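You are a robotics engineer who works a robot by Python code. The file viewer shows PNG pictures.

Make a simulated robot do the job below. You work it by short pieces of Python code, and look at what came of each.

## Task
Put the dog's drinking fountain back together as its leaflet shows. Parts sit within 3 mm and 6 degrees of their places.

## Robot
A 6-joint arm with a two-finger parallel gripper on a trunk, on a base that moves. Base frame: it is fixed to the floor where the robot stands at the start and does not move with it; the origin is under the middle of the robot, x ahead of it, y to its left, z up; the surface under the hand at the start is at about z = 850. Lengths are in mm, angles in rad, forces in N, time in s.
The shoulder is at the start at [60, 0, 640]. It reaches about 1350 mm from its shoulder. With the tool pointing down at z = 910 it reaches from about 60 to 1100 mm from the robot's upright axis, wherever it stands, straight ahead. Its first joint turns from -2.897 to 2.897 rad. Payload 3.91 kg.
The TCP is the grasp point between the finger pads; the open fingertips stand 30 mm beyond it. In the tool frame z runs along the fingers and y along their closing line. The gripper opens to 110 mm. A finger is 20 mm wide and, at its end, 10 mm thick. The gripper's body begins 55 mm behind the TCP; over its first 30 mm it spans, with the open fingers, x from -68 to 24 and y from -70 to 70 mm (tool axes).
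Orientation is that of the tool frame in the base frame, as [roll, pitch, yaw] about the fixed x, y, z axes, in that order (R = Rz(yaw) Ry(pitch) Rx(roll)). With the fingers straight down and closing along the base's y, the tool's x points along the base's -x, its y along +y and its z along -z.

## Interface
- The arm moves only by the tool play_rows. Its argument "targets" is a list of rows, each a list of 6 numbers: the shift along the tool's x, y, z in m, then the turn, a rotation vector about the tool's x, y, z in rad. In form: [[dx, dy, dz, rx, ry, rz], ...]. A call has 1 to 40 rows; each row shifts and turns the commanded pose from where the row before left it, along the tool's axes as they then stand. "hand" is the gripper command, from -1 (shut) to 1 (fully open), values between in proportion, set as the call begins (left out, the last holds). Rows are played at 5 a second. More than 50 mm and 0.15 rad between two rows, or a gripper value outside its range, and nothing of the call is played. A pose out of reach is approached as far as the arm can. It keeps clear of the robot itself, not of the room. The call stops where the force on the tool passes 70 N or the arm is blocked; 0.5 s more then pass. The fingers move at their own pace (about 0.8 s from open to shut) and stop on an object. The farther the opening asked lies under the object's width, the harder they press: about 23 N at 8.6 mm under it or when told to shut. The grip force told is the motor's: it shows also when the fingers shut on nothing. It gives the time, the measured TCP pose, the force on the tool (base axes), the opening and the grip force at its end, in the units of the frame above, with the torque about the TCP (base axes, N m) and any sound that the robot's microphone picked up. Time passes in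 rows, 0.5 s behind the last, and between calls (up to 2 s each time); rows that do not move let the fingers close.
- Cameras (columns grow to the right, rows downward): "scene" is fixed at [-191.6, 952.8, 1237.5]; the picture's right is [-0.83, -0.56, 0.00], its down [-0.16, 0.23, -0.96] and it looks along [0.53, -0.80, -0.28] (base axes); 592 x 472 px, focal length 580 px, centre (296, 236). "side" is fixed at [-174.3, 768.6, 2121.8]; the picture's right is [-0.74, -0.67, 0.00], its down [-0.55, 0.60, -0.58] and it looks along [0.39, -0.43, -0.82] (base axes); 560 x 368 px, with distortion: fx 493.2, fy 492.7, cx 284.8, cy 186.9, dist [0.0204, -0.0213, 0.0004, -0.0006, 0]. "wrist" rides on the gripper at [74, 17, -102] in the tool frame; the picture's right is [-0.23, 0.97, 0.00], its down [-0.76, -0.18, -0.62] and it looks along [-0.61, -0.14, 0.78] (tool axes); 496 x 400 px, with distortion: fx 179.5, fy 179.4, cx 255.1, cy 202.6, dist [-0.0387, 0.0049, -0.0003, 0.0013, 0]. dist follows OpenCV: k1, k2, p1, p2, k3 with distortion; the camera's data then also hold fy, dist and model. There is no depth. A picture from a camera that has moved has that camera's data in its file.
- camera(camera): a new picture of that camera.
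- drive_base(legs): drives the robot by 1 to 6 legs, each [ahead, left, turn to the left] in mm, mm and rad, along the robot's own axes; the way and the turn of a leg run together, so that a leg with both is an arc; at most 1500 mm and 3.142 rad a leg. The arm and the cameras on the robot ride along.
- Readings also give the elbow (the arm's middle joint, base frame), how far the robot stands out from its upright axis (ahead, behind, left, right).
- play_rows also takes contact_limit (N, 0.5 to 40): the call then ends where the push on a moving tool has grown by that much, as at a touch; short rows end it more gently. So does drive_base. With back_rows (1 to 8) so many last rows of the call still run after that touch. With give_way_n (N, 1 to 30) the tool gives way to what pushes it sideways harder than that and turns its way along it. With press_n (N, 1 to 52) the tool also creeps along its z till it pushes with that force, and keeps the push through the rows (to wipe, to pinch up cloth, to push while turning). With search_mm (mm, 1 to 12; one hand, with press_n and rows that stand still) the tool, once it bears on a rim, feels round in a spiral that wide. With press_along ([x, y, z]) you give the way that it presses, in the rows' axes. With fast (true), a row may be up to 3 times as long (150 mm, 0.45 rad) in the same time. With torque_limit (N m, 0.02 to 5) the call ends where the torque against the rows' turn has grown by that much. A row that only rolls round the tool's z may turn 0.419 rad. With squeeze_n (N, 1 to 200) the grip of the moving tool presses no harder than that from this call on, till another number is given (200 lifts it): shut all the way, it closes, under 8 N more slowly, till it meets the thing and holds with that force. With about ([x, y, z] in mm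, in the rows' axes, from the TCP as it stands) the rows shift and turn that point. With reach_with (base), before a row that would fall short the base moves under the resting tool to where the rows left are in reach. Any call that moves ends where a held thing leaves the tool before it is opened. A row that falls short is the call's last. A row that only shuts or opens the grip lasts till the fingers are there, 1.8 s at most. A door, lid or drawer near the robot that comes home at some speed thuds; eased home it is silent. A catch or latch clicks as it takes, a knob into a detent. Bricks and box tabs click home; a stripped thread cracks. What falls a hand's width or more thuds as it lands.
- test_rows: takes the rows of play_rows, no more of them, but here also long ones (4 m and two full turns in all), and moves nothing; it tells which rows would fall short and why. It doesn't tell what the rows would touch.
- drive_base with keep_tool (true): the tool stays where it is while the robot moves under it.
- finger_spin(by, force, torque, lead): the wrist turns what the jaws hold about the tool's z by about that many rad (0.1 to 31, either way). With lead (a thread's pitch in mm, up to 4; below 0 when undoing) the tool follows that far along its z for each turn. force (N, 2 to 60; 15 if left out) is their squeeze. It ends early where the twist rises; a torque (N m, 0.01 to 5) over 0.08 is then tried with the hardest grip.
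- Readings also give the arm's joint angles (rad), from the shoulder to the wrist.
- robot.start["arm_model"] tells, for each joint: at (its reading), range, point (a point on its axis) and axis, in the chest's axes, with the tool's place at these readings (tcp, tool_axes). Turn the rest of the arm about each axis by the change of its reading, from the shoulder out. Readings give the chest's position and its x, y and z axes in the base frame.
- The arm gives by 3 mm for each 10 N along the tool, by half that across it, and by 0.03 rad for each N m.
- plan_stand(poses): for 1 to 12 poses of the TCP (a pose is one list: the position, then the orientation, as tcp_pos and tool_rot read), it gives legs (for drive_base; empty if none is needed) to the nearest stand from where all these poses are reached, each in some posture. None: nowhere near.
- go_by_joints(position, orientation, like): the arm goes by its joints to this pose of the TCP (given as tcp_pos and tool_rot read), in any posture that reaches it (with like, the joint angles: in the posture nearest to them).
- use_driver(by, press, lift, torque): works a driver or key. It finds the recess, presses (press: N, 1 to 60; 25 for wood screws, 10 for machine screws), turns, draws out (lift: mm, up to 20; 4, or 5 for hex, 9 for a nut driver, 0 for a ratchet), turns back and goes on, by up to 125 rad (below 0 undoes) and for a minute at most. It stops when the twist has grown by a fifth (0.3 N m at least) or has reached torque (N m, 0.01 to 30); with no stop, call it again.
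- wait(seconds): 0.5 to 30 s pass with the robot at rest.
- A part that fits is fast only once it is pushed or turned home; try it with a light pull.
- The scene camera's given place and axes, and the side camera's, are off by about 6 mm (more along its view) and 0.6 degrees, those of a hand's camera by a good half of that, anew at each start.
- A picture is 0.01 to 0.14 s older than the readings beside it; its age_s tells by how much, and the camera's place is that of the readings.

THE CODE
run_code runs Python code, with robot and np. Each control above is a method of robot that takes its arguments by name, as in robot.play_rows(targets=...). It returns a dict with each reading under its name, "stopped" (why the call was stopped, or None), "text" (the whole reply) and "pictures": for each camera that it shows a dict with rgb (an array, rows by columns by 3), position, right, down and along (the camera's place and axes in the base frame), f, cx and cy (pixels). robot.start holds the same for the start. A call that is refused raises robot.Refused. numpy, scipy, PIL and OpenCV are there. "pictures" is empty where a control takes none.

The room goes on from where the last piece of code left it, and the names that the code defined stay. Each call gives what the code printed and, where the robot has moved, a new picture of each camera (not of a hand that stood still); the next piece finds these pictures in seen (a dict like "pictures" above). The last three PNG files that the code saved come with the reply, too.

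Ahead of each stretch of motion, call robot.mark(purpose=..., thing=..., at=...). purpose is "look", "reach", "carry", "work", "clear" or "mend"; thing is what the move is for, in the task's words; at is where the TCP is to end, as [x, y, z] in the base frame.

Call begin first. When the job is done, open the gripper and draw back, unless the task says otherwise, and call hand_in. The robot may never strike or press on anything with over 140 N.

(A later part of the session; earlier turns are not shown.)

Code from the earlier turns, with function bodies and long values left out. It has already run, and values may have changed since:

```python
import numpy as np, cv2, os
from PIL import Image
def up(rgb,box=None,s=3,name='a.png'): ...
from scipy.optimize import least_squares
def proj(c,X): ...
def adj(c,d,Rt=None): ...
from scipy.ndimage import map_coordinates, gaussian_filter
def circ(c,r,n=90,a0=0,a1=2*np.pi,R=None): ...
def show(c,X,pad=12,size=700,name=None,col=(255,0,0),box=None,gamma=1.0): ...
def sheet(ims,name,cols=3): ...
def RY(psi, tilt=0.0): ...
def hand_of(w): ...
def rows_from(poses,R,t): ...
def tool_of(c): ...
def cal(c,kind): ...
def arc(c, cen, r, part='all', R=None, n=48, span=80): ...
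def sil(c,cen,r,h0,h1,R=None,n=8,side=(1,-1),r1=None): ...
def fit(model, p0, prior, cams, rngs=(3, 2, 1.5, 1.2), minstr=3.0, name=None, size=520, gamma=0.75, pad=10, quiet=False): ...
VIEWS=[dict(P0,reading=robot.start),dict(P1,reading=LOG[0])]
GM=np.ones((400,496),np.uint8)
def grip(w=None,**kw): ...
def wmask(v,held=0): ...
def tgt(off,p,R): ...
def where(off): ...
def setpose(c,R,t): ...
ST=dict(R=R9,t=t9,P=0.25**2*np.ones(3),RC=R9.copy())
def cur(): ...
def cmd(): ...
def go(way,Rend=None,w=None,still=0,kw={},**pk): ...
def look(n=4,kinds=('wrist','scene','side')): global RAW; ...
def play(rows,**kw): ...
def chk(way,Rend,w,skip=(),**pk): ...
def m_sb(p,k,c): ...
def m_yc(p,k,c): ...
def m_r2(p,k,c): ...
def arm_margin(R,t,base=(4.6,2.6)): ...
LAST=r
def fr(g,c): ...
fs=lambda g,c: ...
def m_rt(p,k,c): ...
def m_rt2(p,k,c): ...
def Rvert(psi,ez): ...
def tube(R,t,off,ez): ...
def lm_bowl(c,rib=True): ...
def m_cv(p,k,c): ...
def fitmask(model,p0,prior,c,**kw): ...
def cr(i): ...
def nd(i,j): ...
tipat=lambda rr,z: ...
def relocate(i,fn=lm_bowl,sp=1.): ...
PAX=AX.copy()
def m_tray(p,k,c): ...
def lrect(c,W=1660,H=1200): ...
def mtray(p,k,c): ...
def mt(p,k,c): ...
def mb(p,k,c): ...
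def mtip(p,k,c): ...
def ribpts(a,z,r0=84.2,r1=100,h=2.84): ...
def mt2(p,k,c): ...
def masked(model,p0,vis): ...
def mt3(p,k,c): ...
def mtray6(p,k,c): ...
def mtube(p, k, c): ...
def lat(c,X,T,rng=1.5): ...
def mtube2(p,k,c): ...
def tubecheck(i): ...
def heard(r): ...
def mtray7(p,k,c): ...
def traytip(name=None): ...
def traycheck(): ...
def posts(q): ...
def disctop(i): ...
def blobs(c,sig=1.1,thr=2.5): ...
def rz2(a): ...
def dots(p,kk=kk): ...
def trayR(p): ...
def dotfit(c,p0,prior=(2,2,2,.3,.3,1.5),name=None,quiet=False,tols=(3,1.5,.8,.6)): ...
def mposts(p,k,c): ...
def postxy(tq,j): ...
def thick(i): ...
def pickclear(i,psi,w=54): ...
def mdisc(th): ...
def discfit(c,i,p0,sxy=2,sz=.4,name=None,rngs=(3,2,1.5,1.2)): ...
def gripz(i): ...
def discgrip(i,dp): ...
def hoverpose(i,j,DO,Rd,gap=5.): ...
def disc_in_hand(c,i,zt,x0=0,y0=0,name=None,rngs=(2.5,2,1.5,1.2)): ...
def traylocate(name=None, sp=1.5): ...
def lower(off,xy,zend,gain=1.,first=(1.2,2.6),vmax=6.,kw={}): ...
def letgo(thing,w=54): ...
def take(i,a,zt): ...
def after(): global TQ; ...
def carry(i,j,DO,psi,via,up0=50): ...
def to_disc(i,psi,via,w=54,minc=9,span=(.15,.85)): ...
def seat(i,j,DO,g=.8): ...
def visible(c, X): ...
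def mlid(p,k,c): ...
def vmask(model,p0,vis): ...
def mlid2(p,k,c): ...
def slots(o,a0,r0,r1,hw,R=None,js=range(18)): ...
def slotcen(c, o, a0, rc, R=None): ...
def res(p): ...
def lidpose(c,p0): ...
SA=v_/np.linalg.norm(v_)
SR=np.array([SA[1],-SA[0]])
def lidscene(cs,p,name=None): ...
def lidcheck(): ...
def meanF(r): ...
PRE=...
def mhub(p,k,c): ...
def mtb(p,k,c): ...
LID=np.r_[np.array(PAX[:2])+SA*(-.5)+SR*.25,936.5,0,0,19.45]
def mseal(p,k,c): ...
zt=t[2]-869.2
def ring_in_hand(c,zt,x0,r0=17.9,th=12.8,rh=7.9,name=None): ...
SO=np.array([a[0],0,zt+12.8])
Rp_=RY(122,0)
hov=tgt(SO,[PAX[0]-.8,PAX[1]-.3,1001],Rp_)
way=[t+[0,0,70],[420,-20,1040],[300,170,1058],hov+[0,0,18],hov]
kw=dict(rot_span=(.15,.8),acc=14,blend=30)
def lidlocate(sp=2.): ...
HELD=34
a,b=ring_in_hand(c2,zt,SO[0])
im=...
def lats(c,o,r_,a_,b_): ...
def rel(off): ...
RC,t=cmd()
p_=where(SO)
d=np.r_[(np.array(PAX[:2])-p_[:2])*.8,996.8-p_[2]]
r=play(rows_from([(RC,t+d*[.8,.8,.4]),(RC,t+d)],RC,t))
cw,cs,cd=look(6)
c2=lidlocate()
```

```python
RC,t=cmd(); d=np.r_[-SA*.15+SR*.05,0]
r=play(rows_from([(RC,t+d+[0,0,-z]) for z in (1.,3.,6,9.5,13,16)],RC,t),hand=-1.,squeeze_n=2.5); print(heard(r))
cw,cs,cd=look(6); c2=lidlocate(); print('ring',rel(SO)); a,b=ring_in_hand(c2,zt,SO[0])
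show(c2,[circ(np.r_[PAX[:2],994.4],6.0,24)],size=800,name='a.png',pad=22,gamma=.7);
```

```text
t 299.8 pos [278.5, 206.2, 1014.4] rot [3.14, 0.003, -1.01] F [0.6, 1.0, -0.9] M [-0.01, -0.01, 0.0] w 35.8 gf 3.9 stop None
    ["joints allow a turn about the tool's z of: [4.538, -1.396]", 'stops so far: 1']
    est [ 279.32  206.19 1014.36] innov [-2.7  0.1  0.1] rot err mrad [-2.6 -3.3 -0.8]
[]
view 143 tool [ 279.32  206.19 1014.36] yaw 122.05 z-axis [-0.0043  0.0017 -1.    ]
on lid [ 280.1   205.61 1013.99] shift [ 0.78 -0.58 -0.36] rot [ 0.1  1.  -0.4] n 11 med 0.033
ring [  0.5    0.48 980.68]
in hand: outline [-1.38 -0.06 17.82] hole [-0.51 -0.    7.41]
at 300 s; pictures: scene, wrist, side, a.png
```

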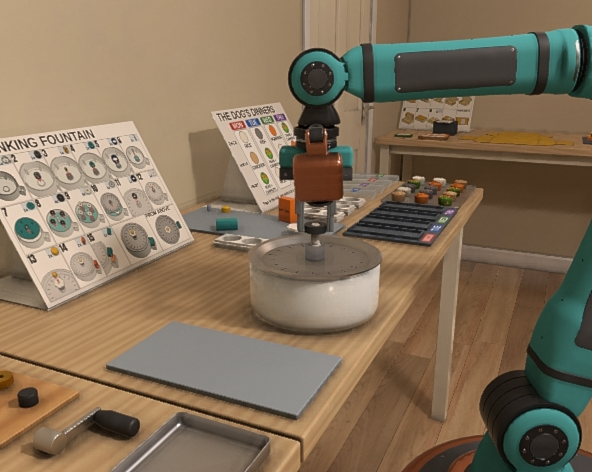

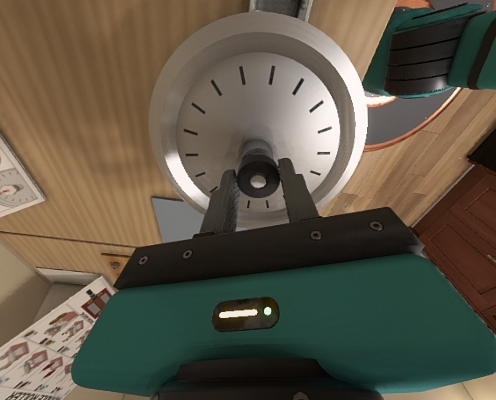

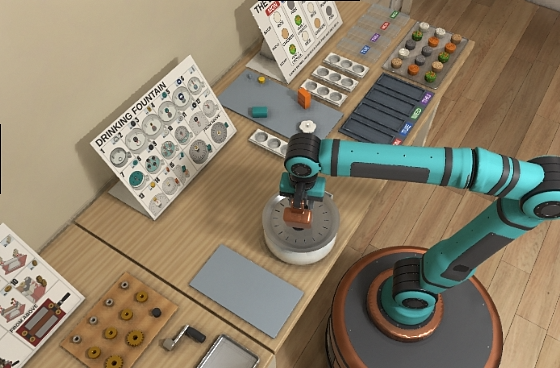

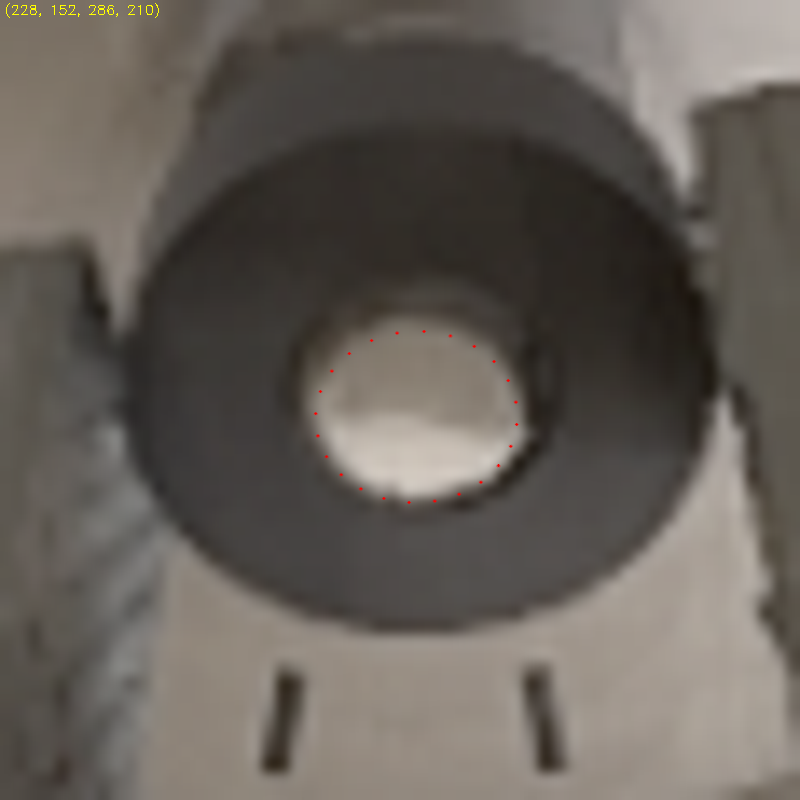

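```python
r=grip(40,squeeze_n=200); print(heard(r))
cw,cs,cd=look(6); c2=lidlocate()
sq=fitmask(mseal,[PAX[0],PAX[1],974.7,17.85,8,12.8],[1,1,1.,.08,.3,.1],c2,minstr=2.,rngs=(3,2,1.5,1.2),name='a.png',size=700,gamma=.6)
print(np.round([(sq[:2]-PAX[:2])@SR,(sq[:2]-PAX[:2])@SA],2))
show(cs,[circ(np.r_[PAX[:2],974.7],17.85,30),circ(np.r_[PAX[:2],961.9],17.85,30)],box=(290,205,342,270),size=780,name='s.png');
```

```text
t 300.3 pos [278.3, 206.6, 1014.4] rot [3.138, 0.003, -1.01] F [-0.1, 0.3, -0.2] M [-0.01, 0.0, 0.02] w 39.7 gf 0.1 stop None
    ['mean force: [0.36, 0.14, -0.2]', "joints allow a turn about the tool's z of: [4.538, -1.396]", 'stops so far: 1']
    est [ 279.88  205.7  1014.03] innov [-2.7  1.   0.4] rot err mrad [-4.1 -3.5 -0.8]
[]
view 144 tool [ 279.88  205.7  1014.03] yaw 122.03 z-axis [-0.0047  0.0015 -1.    ]
on lid [ 279.91  206.09 1013.9 ] shift [ 0.04  0.39 -0.13] rot [ 0.1 -0.1 -0.9] n 11 med 0.017
fit [279.83, 207.65, 973.61, 17.83, 7.43, 12.78] sd [0.14, 0.33, 0.68, 0.08, 0.11, 0.1] n 117 med 0.11
[-0.39  0.07]
at 300 s; pictures: scene, wrist, side, a.png, s.png
```

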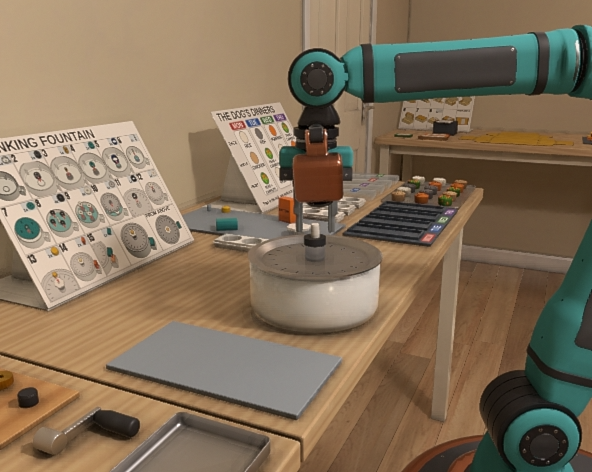

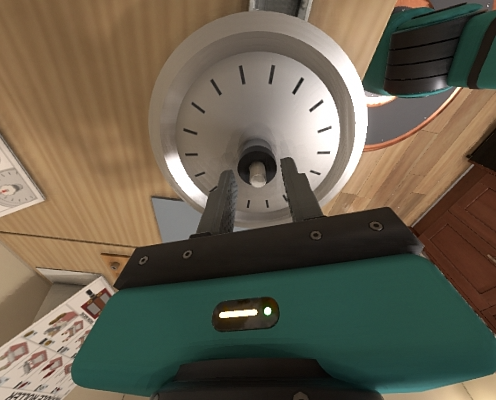

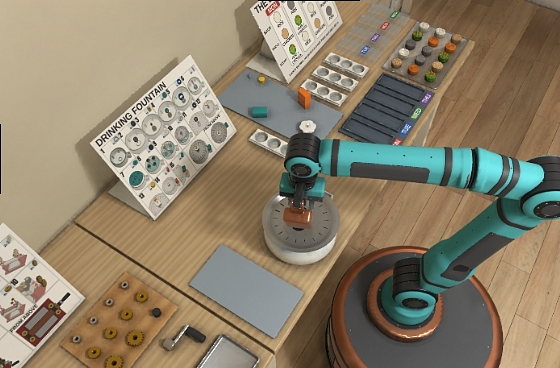

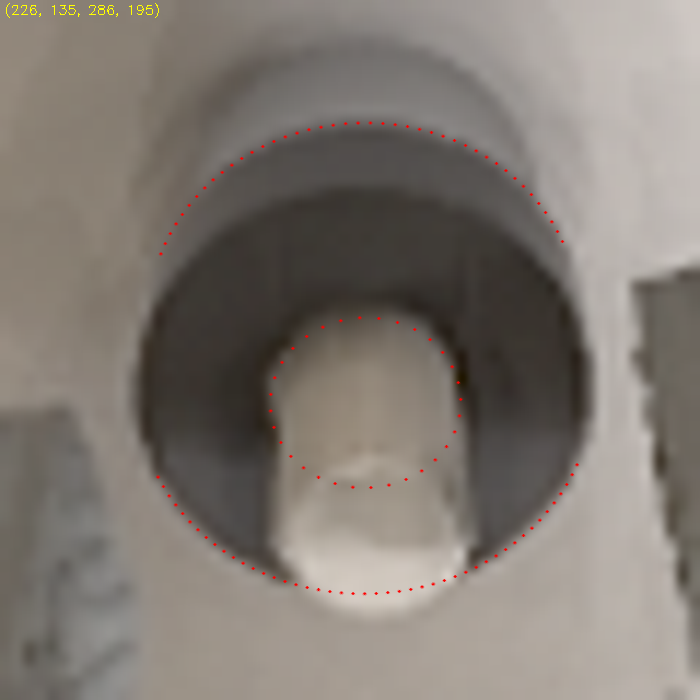

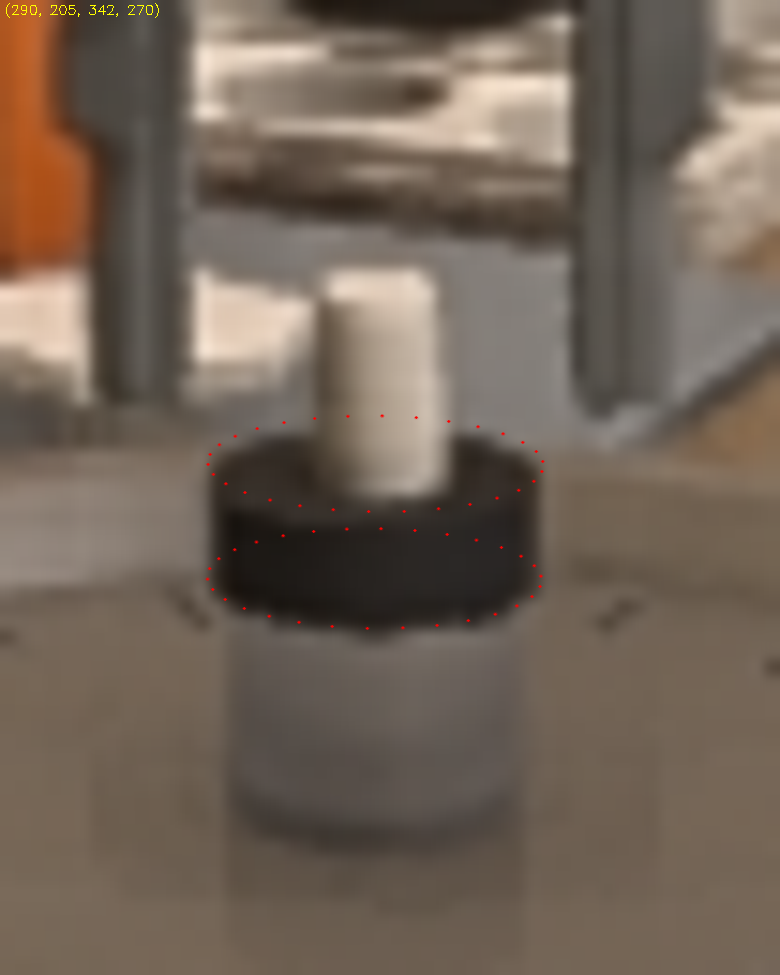

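```python
robot.mark(purpose='work',thing='seal ring',at=[279.8,207.0,1003.4])
def press_steps(fmax=5.2,nmax=6,step=.6):
    global PRE
    r=LAST
    for k in range(nmax):
        F=meanF(r)
        if heard(r) or F[2]>=fmax: break
        dz=step if F[2]>1.5 else step*1.5; RC,t=cmd(); PRE+=dz
        r=play(rows_from([(RC,t+[0,0,-dz])],RC,t)+[[0.]*6]*3)
    print('end',heard(r),meanF(r)); return r
RC,t=cmd(); d=np.r_[-SR*.3-SA*.8,0]; H=t[2]-1003.5; PRE=.6
r=play(rows_from([(RC,t+d*u+[0,0,-z]) for u,z in ((.6,1),(1,4),(1,7),(1,H-1.5),(1,H-.4),(1,H+.6))],RC,t)+[[0.]*6]*3,hand=hand_of(19.5))
r=press_steps()
```

```text
t 302.2 pos [277.8, 206.7, 1004.8] rot [-3.136, 0.003, -1.009] F [0.7, -0.9, 5.7] M [-0.08, -0.06, 0.01] w 20.0 gf 0.2 stop None
    ['mean force: [0.78, -0.84, 5.59]', "joints allow a turn about the tool's z of: [4.538, -1.396]", 'heard: snap', 'stops so far: 1']
    est [ 278.92  206.59 1003.77] innov [-2.3 -0.9  2.4] rot err mrad [ 4.4 -2.4 -1.8]
    loaded: z 1005.32
end ['heard: snap'] [ 0.78 -0.84  5.59]
at 302 s; pictures: scene, wrist, side
```

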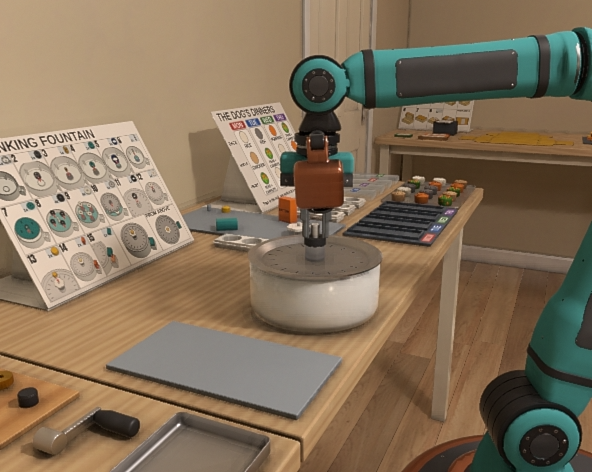

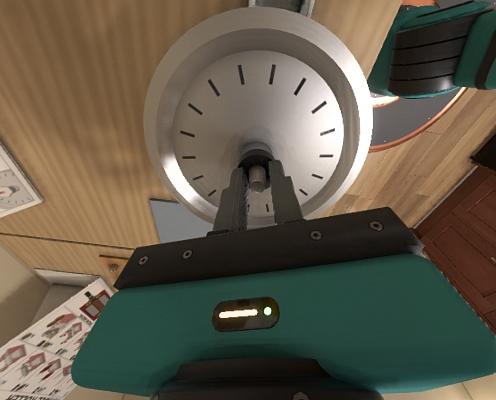

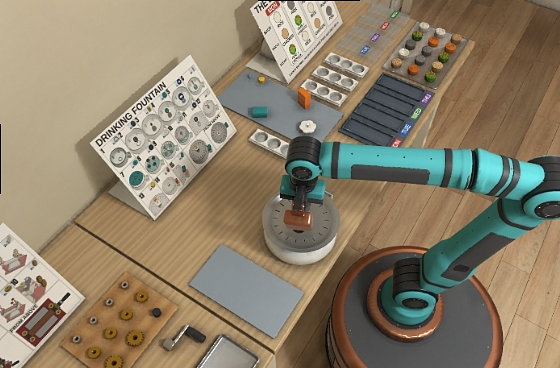

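```python
ims=[]
for i,k in [(1,'wrist'),(2,'wrist'),(12,'wrist'),(13,'wrist'),(19,'wrist'),(133,'wrist'),(144,'scene'),(138,'side')]:
    try:
        c=cal(VIEWS[i][k],k); P=circ([525.6,-110,877],28.5,24); u=proj(c,P); print(i,np.round(u.mean(0)),np.round(VIEWS[i]['tool'][1]))
        ims.append(show(c,[P],size=390,pad=12,gamma=1.1))
    except Exception as e: print(i,e)
sheet(ims,'a.png',4)
L_=lrect(cal(VIEWS[0]['wrist'],'wrist')); Image.fromarray(L_).save('b.png')
L2=lrect(cal(VIEWS[55]['wrist'],'wrist')); Image.fromarray(L2[600:,:]).save('c.png')
```

```text
1 [ 450. -388.] [ 710. -179.  957.]
2 [317. -93.] [ 664. -110.  926.]
12 [359. 195.] [ 507. -234.  935.]
13 [374. 214.] [ 505. -236.  905.]
19 [254.  29.] [616. -88. 926.]
133 [ 45. 205.] [ 278.  207. 1010.]
144 [298. 226.] [ 280.  206. 1014.]
138 [307. 126.] [277. 208. 979.]
code3:62: RuntimeWarning: overflow encountered in cast
  uv=proj(c,X).astype(np.float32).reshape(H,W,2)
at 302 s; pictures: a.png, b.png, c.png
```

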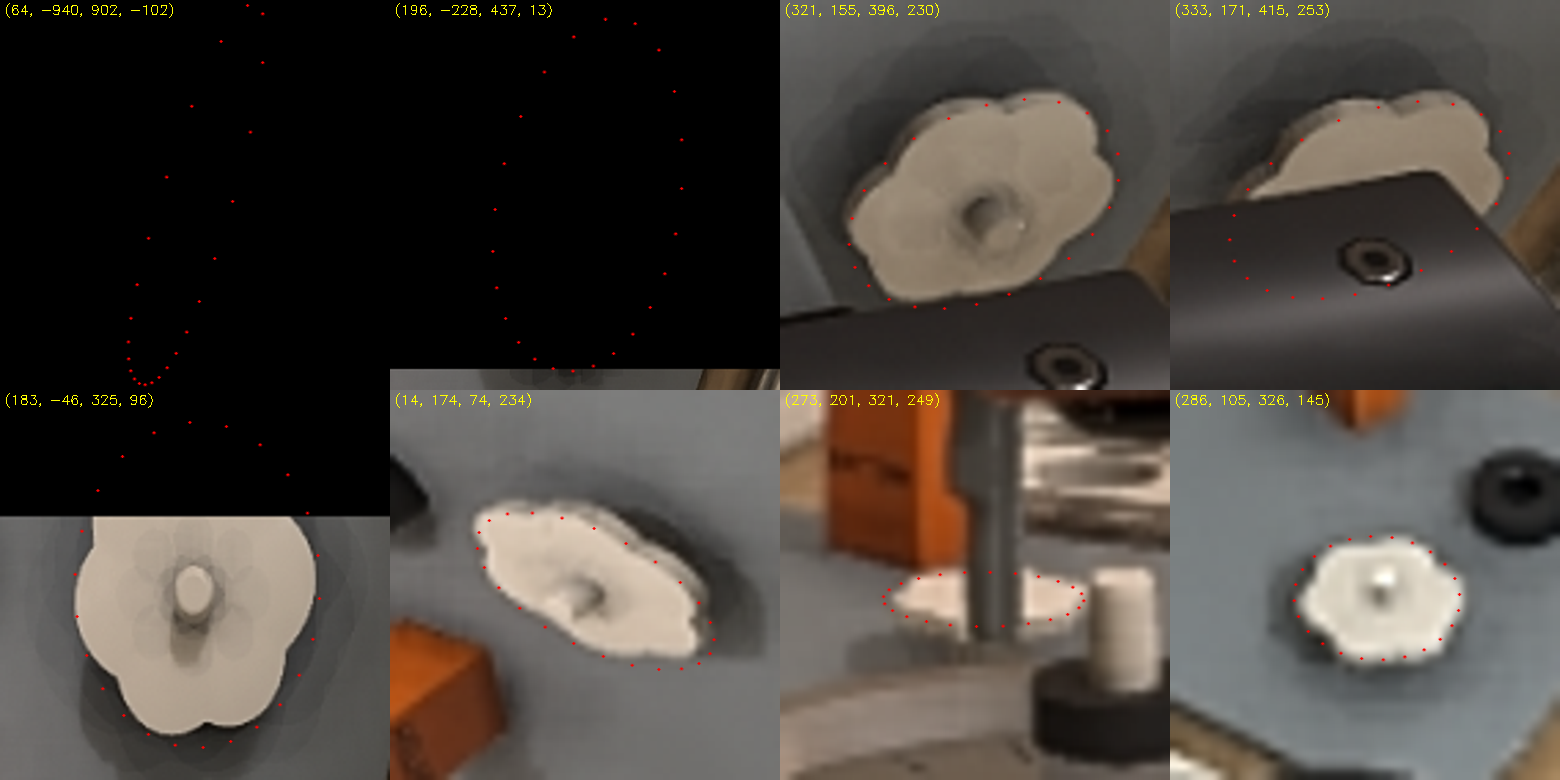

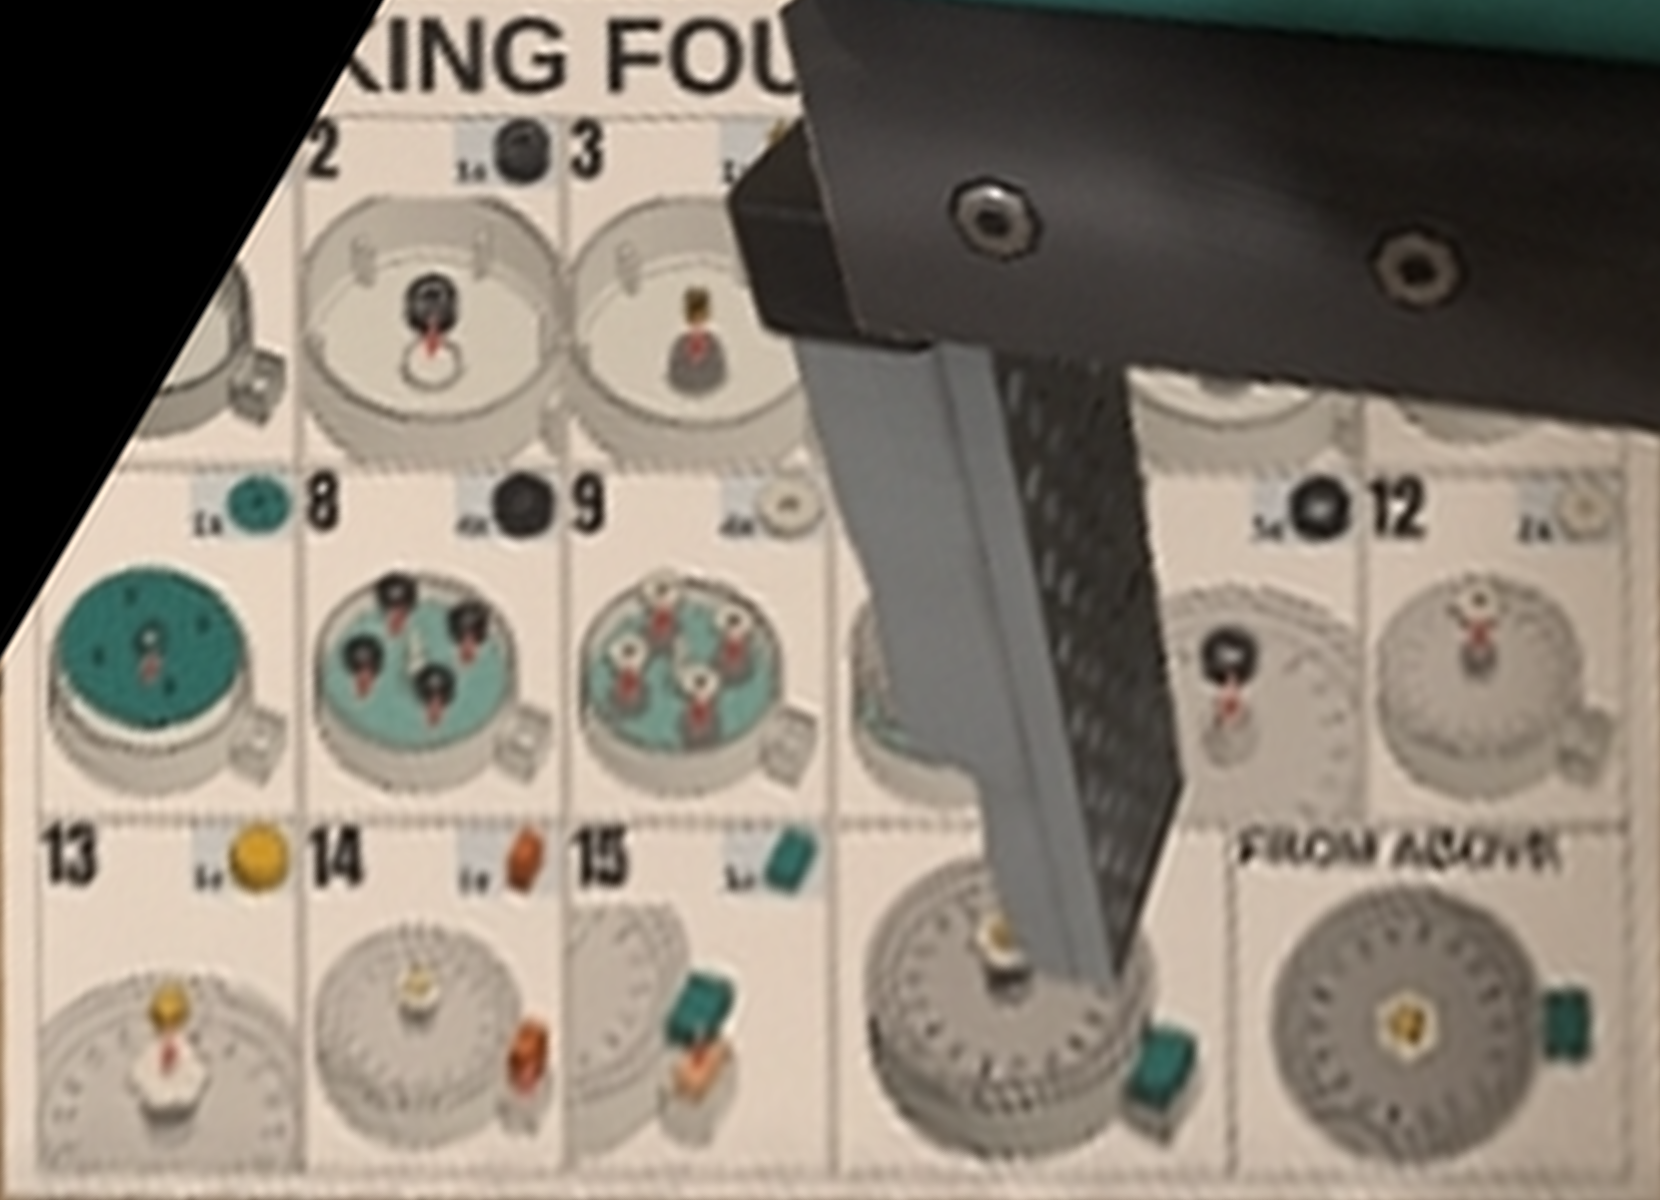

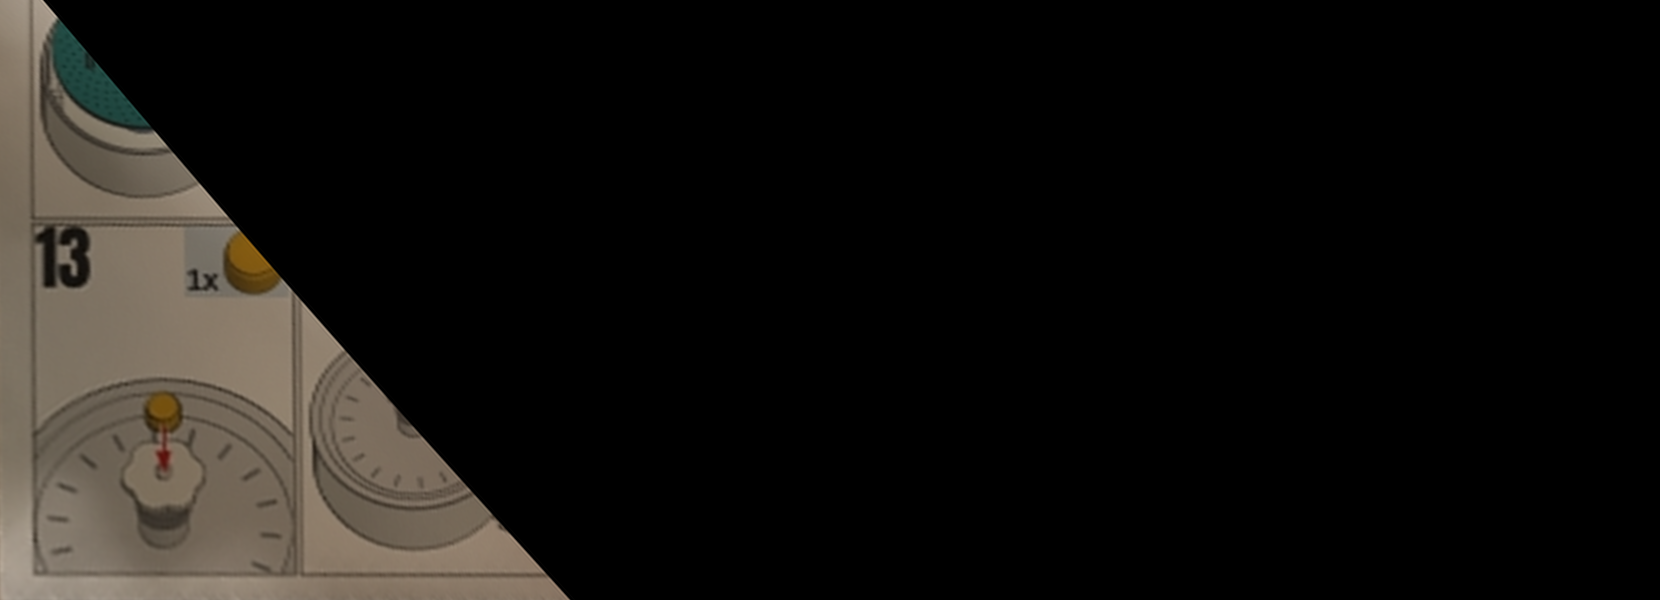

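```python
def petals(c,o,a0,dc,rp,th,R=None,span=42,n=9):
    R=np.eye(3) if R is None else R; o=np.array(o,float); Xs=[];Ts=[]
    for j in range(6):
        a=np.radians(a0+60*j); b=a+np.radians(np.linspace(-span,span,n)); nn=np.c_[np.cos(b),np.sin(b),0*b]@R.T
        X=o+R@[dc*np.cos(a),dc*np.sin(a),0]+rp*nn; T=np.c_[-np.sin(b),np.cos(b),0*b]@R.T
        near=((c['position']-X)*nn).sum(1)>0; X=X-near[:,None]*R[:,2]*th; Xs.append(X); Ts.append(T)
    return np.vstack(Xs),np.vstack(Ts)
vis=[12,19,133,132]; cams=[cal(VIEWS[i]['wrist'],'wrist') for i in vis]+[cal(VIEWS[129]['scene'],'scene'),cal(VIEWS[138]['side'],'side')]
# first guess of the petal angle from the side view
c=cams[-1]; an=np.radians(np.arange(0,360,2.)); g=c['rgb'].astype(float).mean(2); pr_=np.mean([map_coordinates(g,proj(c,np.c_[525.3+r_*np.cos(an),-110.5+r_*np.sin(an),0*an+876])[:,::-1].T,order=1) for r_ in (25,26,27,28)],0)
a0=np.degrees(np.angle((pr_*np.exp(6j*an)).sum()))/6; print(a0)
def mflw(p,k,c):
    x,y,z,a0,dc,rp,th,pr,pz=p[:9]; d=np.r_[p[9+2*k:11+2*k],0]
    L=[petals(c,np.array([x,y,z])+d,a0,dc,rp,th)]
    if k<2: L+=[arc(c,np.array([x,y,pz-.4])+d,pr,(100,260),n=30)]
    return L
p0=np.r_[524.5,-110.3,876.5,a0,14.5,13.5,4,4,887,np.zeros(12)]
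FP=fit(masked(mflw,p0,vis+[None,None]),p0,np.r_[2,2,2,8,2,2,1,.5,2,np.ones(12)*.7],cams,minstr=2.,rngs=(4,3,2,1.5,1.2),name='a.png',size=500,gamma=1.)
```

```text
-10.510596844596447
fit [524.08, -110.78, 878.46, -10.83, 14.65, 13.06, 4.91, 4.22, 888.03, -0.05, -0.99, 0.57, -0.22, -3.05, 1.28, -2.6, 1.46, 0.27, 0.16, -0.29, -0.29] sd [0.55, 0.63, 0.41, 0.26, 0.33, 0.29, 0.17, 0.1, 0.6, 0.49, 0.86, 0.58, 0.62, 0.59, 0.56, 0.55, 0.55, 0.68, 0.7, 0.53, 0.58] n 299 med 0.11
at 302 s; pictures: a.png
```

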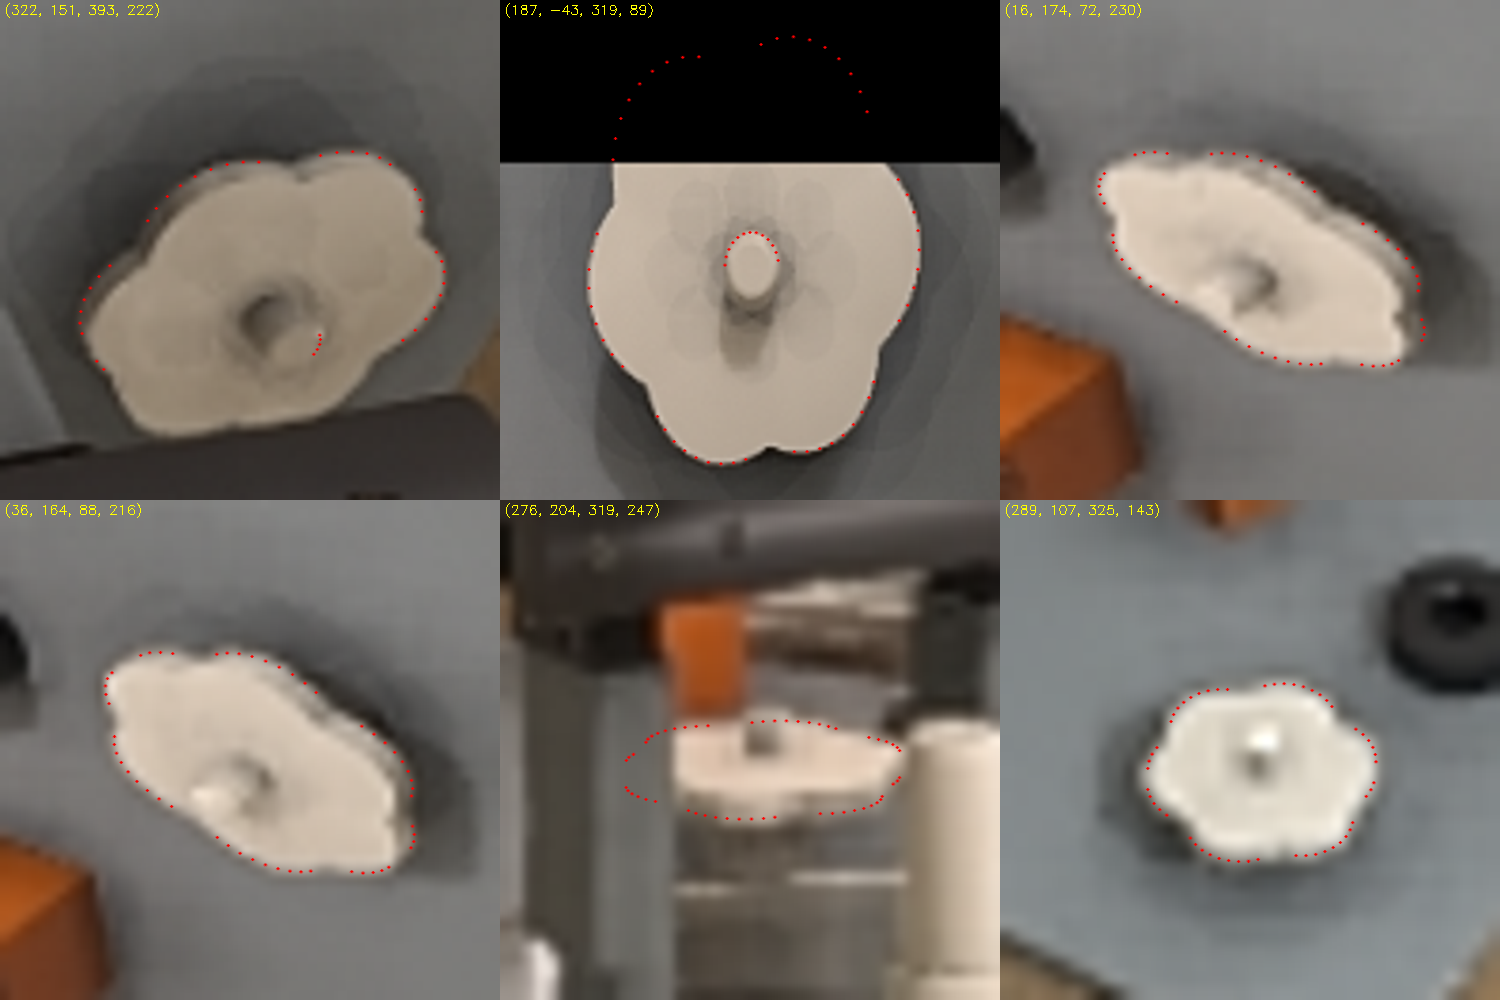

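```python
cw,cs,cd=look(4); c2=lidlocate(); ZSEAL=ST['t'][2]-29.9; print('seal top',ZSEAL)
robot.mark(purpose='reach',thing='flower',at=[524.1,-110.8,910])
RC,t=cmd()
r=play(rows_from([(RC,t+[0,0,z]) for z in (1.5,4,9,17,27,37)],RC,t)); print(heard(r))
RC,t=cmd(); FL=np.array([524.1,-110.8]); Rf=RY(102,0)
way=[t+[0,0,14],[400,50,1040],np.r_[FL+[1,0],965],np.r_[FL+[1,0],924]]; kw=dict(rot_span=(.1,.8),acc=14,blend=30)
chk(way,Rf,20,skip=('sleeve',),**kw)
```

```text
view 145 tool [ 278.92  206.59 1005.32] yaw 122.11 z-axis [ 0.0021  0.0046 -1.    ]
on lid [ 279.    206.32 1004.8 ] shift [ 0.07 -0.27 -0.52] rot [ 0.   2.9 -2. ] n 12 med 0.037
seal top 974.8952582440941
t 304.0 pos [278.1, 207.8, 1038.8] rot [-3.136, 0.005, -1.009] F [-0.6, -0.1, 0.1] M [0.0, 0.0, 0.03] w 19.8 gf 0.0 stop None
    ["joints allow a turn about the tool's z of: [4.538, -1.396]", 'stops so far: 1']
    est [ 277.51  207.35 1038.75] innov [-2.   1.4 -3.1] rot err mrad [ 4.4 -3.5 -2.1]
[]
14 rows; every row is in reach {'tube': (23, 'fing', [279, 206, 1047])}
at 304 s; pictures: scene, wrist, side
```

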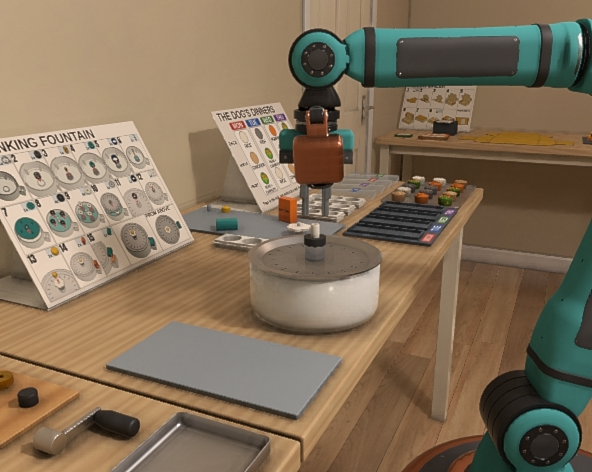

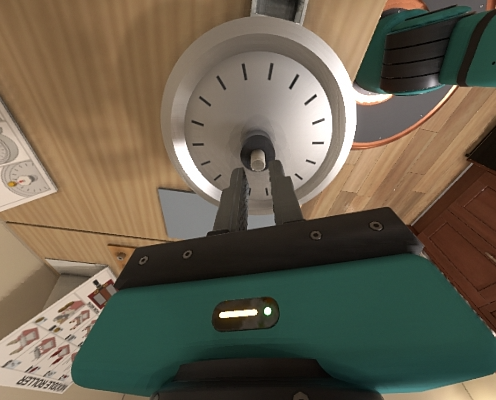

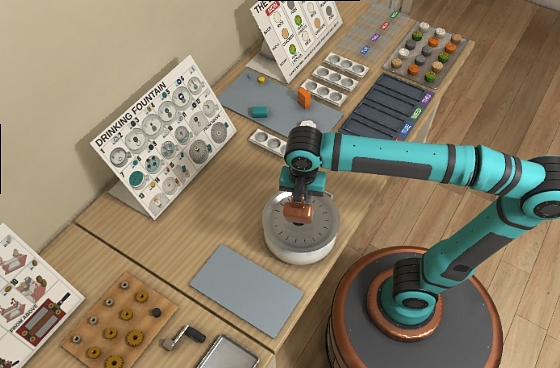

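```python
keep={k:(v.copy() if hasattr(v,'copy') else v) for k,v in ST.items()}
cw,cs,cd=look(8); c2=lidlocate()
def mseal2(p,k,c):
    o=np.array(p[:3]); return [arc(c,o-[0,0,.4],p[3],(80,150),n=120),arc(c,o-[0,0,.4],p[3],(210,280),n=120),arc(c,o-[0,0,12.4],p[3],(-65,65),n=120)]
sq=fitmask(mseal2,[PAX[0],PAX[1],974.7,17.85],[1,1,.1,.2],c2,minstr=2.,rngs=(2,1.5,1.2),name='a.png',size=700,gamma=.6)
print(np.round([(sq[:2]-PAX[:2])@SR,(sq[:2]-PAX[:2])@SA],2)); SEALAX=sq[:2].copy()
ST.update(keep)
r=go(way,Rf,**kw); print(heard(r))
cw,cs,cd=look(6)
def mflw2(p,k,c):
    x,y,z,a0,dc,rp,pr,pz=p; return [petals(c,[x,y,z],a0,dc,rp,4.9),arc(c,[x,y,pz-.4],pr,(100,260),n=30)]
fq=fitmask(mflw2,[524.1,-110.8,878.3,-10.8,14.65,13.06,4.2,888],[3,3,.5,2,.2,.2,.2,1],cw,minstr=2.,rngs=(4,3,2,1.5,1.2),name='w.png',size=800,gamma=1.)
R,t=cur(); print(R.T@(fq[:3]-t))
```

```text
view 146 tool [ 277.51  207.35 1038.75] yaw 122.13 z-axis [ 0.0016  0.0055 -1.    ]
on lid [ 279.65  207.11 1039.84] shift [ 2.14 -0.24  1.09] rot [-0.   1.6 -2.2] n 12 med 0.049
fit [279.8, 207.23, 974.7, 17.74] sd [0.1, 0.09, 0.1, 0.07] n 64 med 0.08
[-0.14  0.41]
t 307.4 pos [525.0, -110.8, 925.9] rot [-3.141, 0.002, -1.361] F [0.5, 0.5, 0.0] M [0.0, -0.01, 0.01] w 19.8 gf 0.0 stop None
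    ["joints allow a turn about the tool's z of: [4.887, -1.047]", 'stops so far: 1']
    est [ 524.11 -110.97  925.37] innov [-1.  -0.2  1.4] rot err mrad [ 0.5 -2.7  1. ]
[]
view 147 tool [ 524.11 -110.97  925.37] yaw 101.94 z-axis [-0.0001  0.0027 -1.    ]
fit [522.19, -110.86, 878.28, -11.84, 14.57, 12.89, 3.83, 887.43] sd [0.14, 0.28, 0.48, 0.98, 0.23, 0.25, 0.34, 0.87] n 49 med 0.18
[-0.37025023  1.87276271 47.08784007]
at 307 s; pictures: scene, wrist, side, a.png, w.png
```

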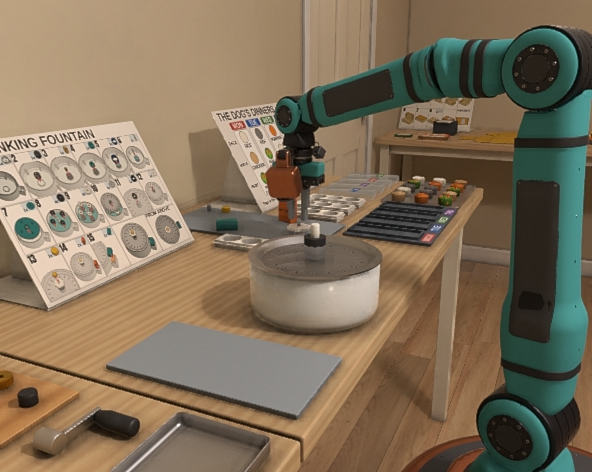

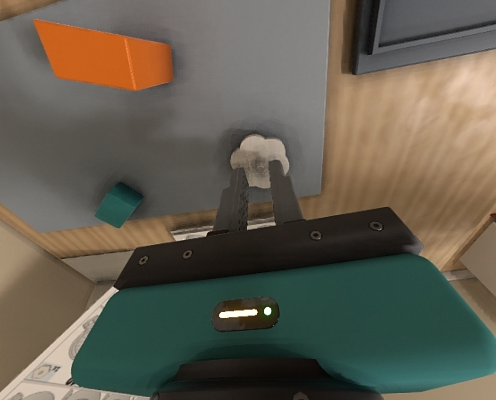

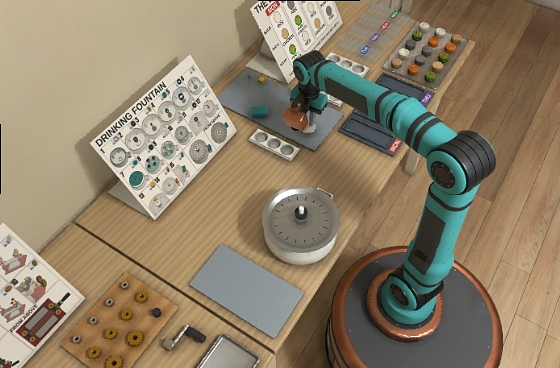

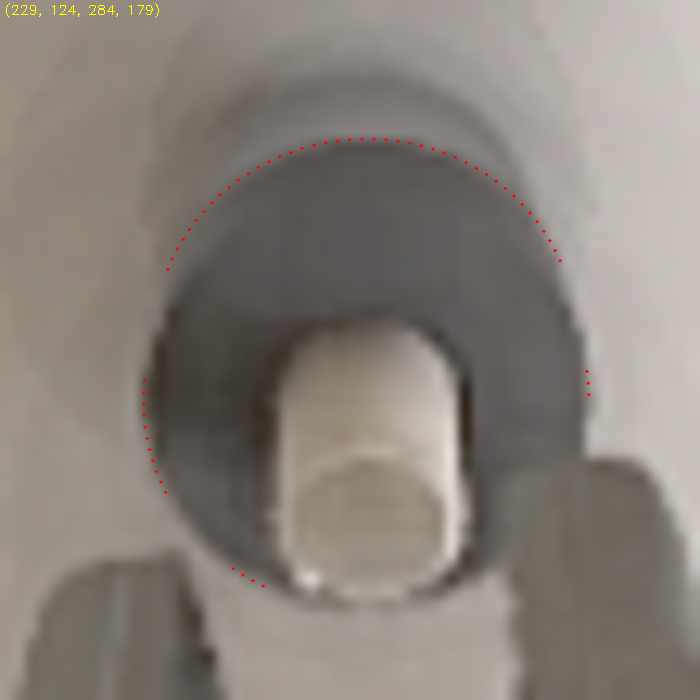

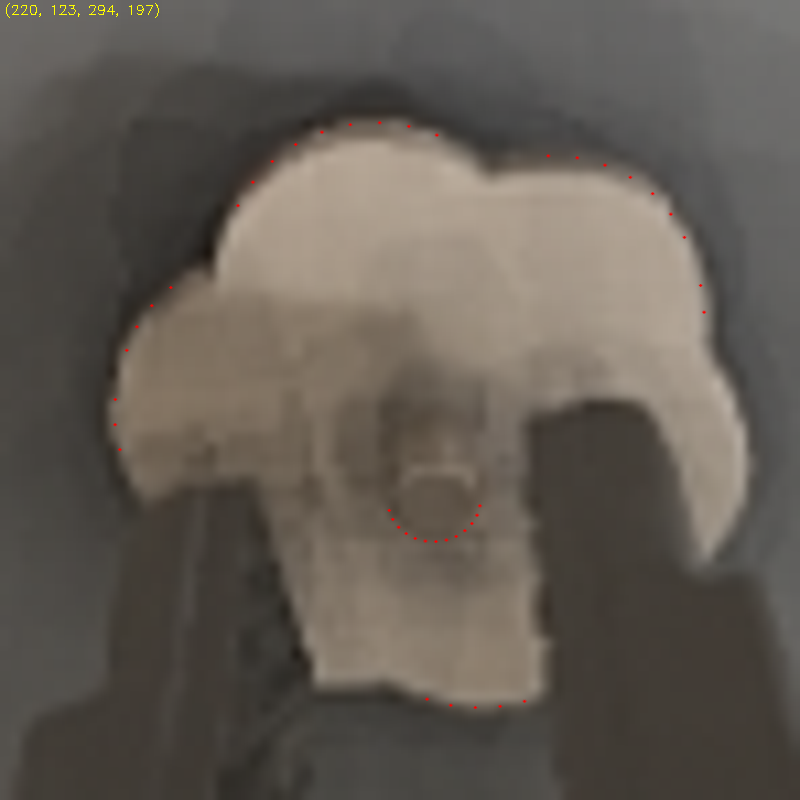

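```python
RC,t=cmd(); d=np.r_[(fq[:2]-t[:2])*.9,0]
r=play(rows_from([(RC,t+d*u+[0,0,-z]) for u,z in ((.7,3),(1,8),(1,12.5),(1,t[2]-910.2))],RC,t),hand=hand_of(15))
cw,cs,cd=look(6)
def petals2(c,o,a0,dc,rp,R=None,span=42,n=11): return petals(c,o,a0,dc,rp,0.,R,span,n)
def mflw3(p,k,c):
    x,y,z,a0,dc,rp=p; return [petals2(c,[x,y,z],a0,dc,rp)]
def fitmask2(model,p0,prior,c,grow=1.,**kw):
    # like fitmask, with a tight outline of the fingers
    m=GM.copy(); R,t=cur(); h=LAST['gripper_width']/2
    for sg in (1,-1):
        for (y1,z0,z1) in ((10,0,30),(15,-50,5)):
            B=np.array([[x,sg*(h+y),z] for x in (-10-grow,10+grow) for y in (-grow,y1+grow) for z in (z0,z1+grow*.5)])
            cv2.fillConvexPoly(m,cv2.convexHull(np.round(proj(c,B@R.T+t)).astype(np.int32)),0)
    def mm(p,k,cc):
        out=[]
        for e,e0 in zip(model(p,k,cc),model(np.array(p0,float),k,cc)):
            u=proj(cc,e0[0]); ok=m[np.clip(np.round(u[:,1]),0,399).astype(int),np.clip(np.round(u[:,0]),0,495).astype(int)]>0
            if ok.any(): out.append((e[0][ok],e[1][ok])+tuple(e[2:]))
        return out
    return fit(mm,p0,prior,[c],**kw)
fq2=fitmask2(mflw3,[fq[0],fq[1],878.3,-11.3,14.6,13.],[2,2,.3,2,.3,.3],cw,minstr=2.,rngs=(3,2,1.5,1.2),name='w.png',size=800,gamma=1.)
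R,t=cur(); print(R.T@(fq2[:3]-t))
show(cs,[circ(np.r_[fq2[:2],878.3],27.6,24)],size=700,name='s.png',pad=10);
```

```text
t 308.6 pos [523.8, -111.2, 911.6] rot [3.14, 0.003, -1.361] F [-0.1, 0.1, 0.1] M [-0.02, -0.02, -0.01] w 14.5 gf 0.0 stop None
    ["joints allow a turn about the tool's z of: [4.887, -1.047]", 'stops so far: 1']
    est [ 522.79 -111.27  910.54] innov [ 0.7 -0.7  0.6] rot err mrad [-1.9 -3.1  0.7]
view 148 tool [ 522.79 -111.27  910.54] yaw 101.95 z-axis [-0.0025  0.0029 -1.    ]
fit [521.53, -110.15, 878.33, -10.69, 14.77, 13.15] sd [0.1, 0.22, 0.3, 0.62, 0.33, 0.29] n 46 med 0.18
[-1.24902957  0.94118078 32.2138093 ]
at 309 s; pictures: scene, wrist, side, w.png, s.png
```

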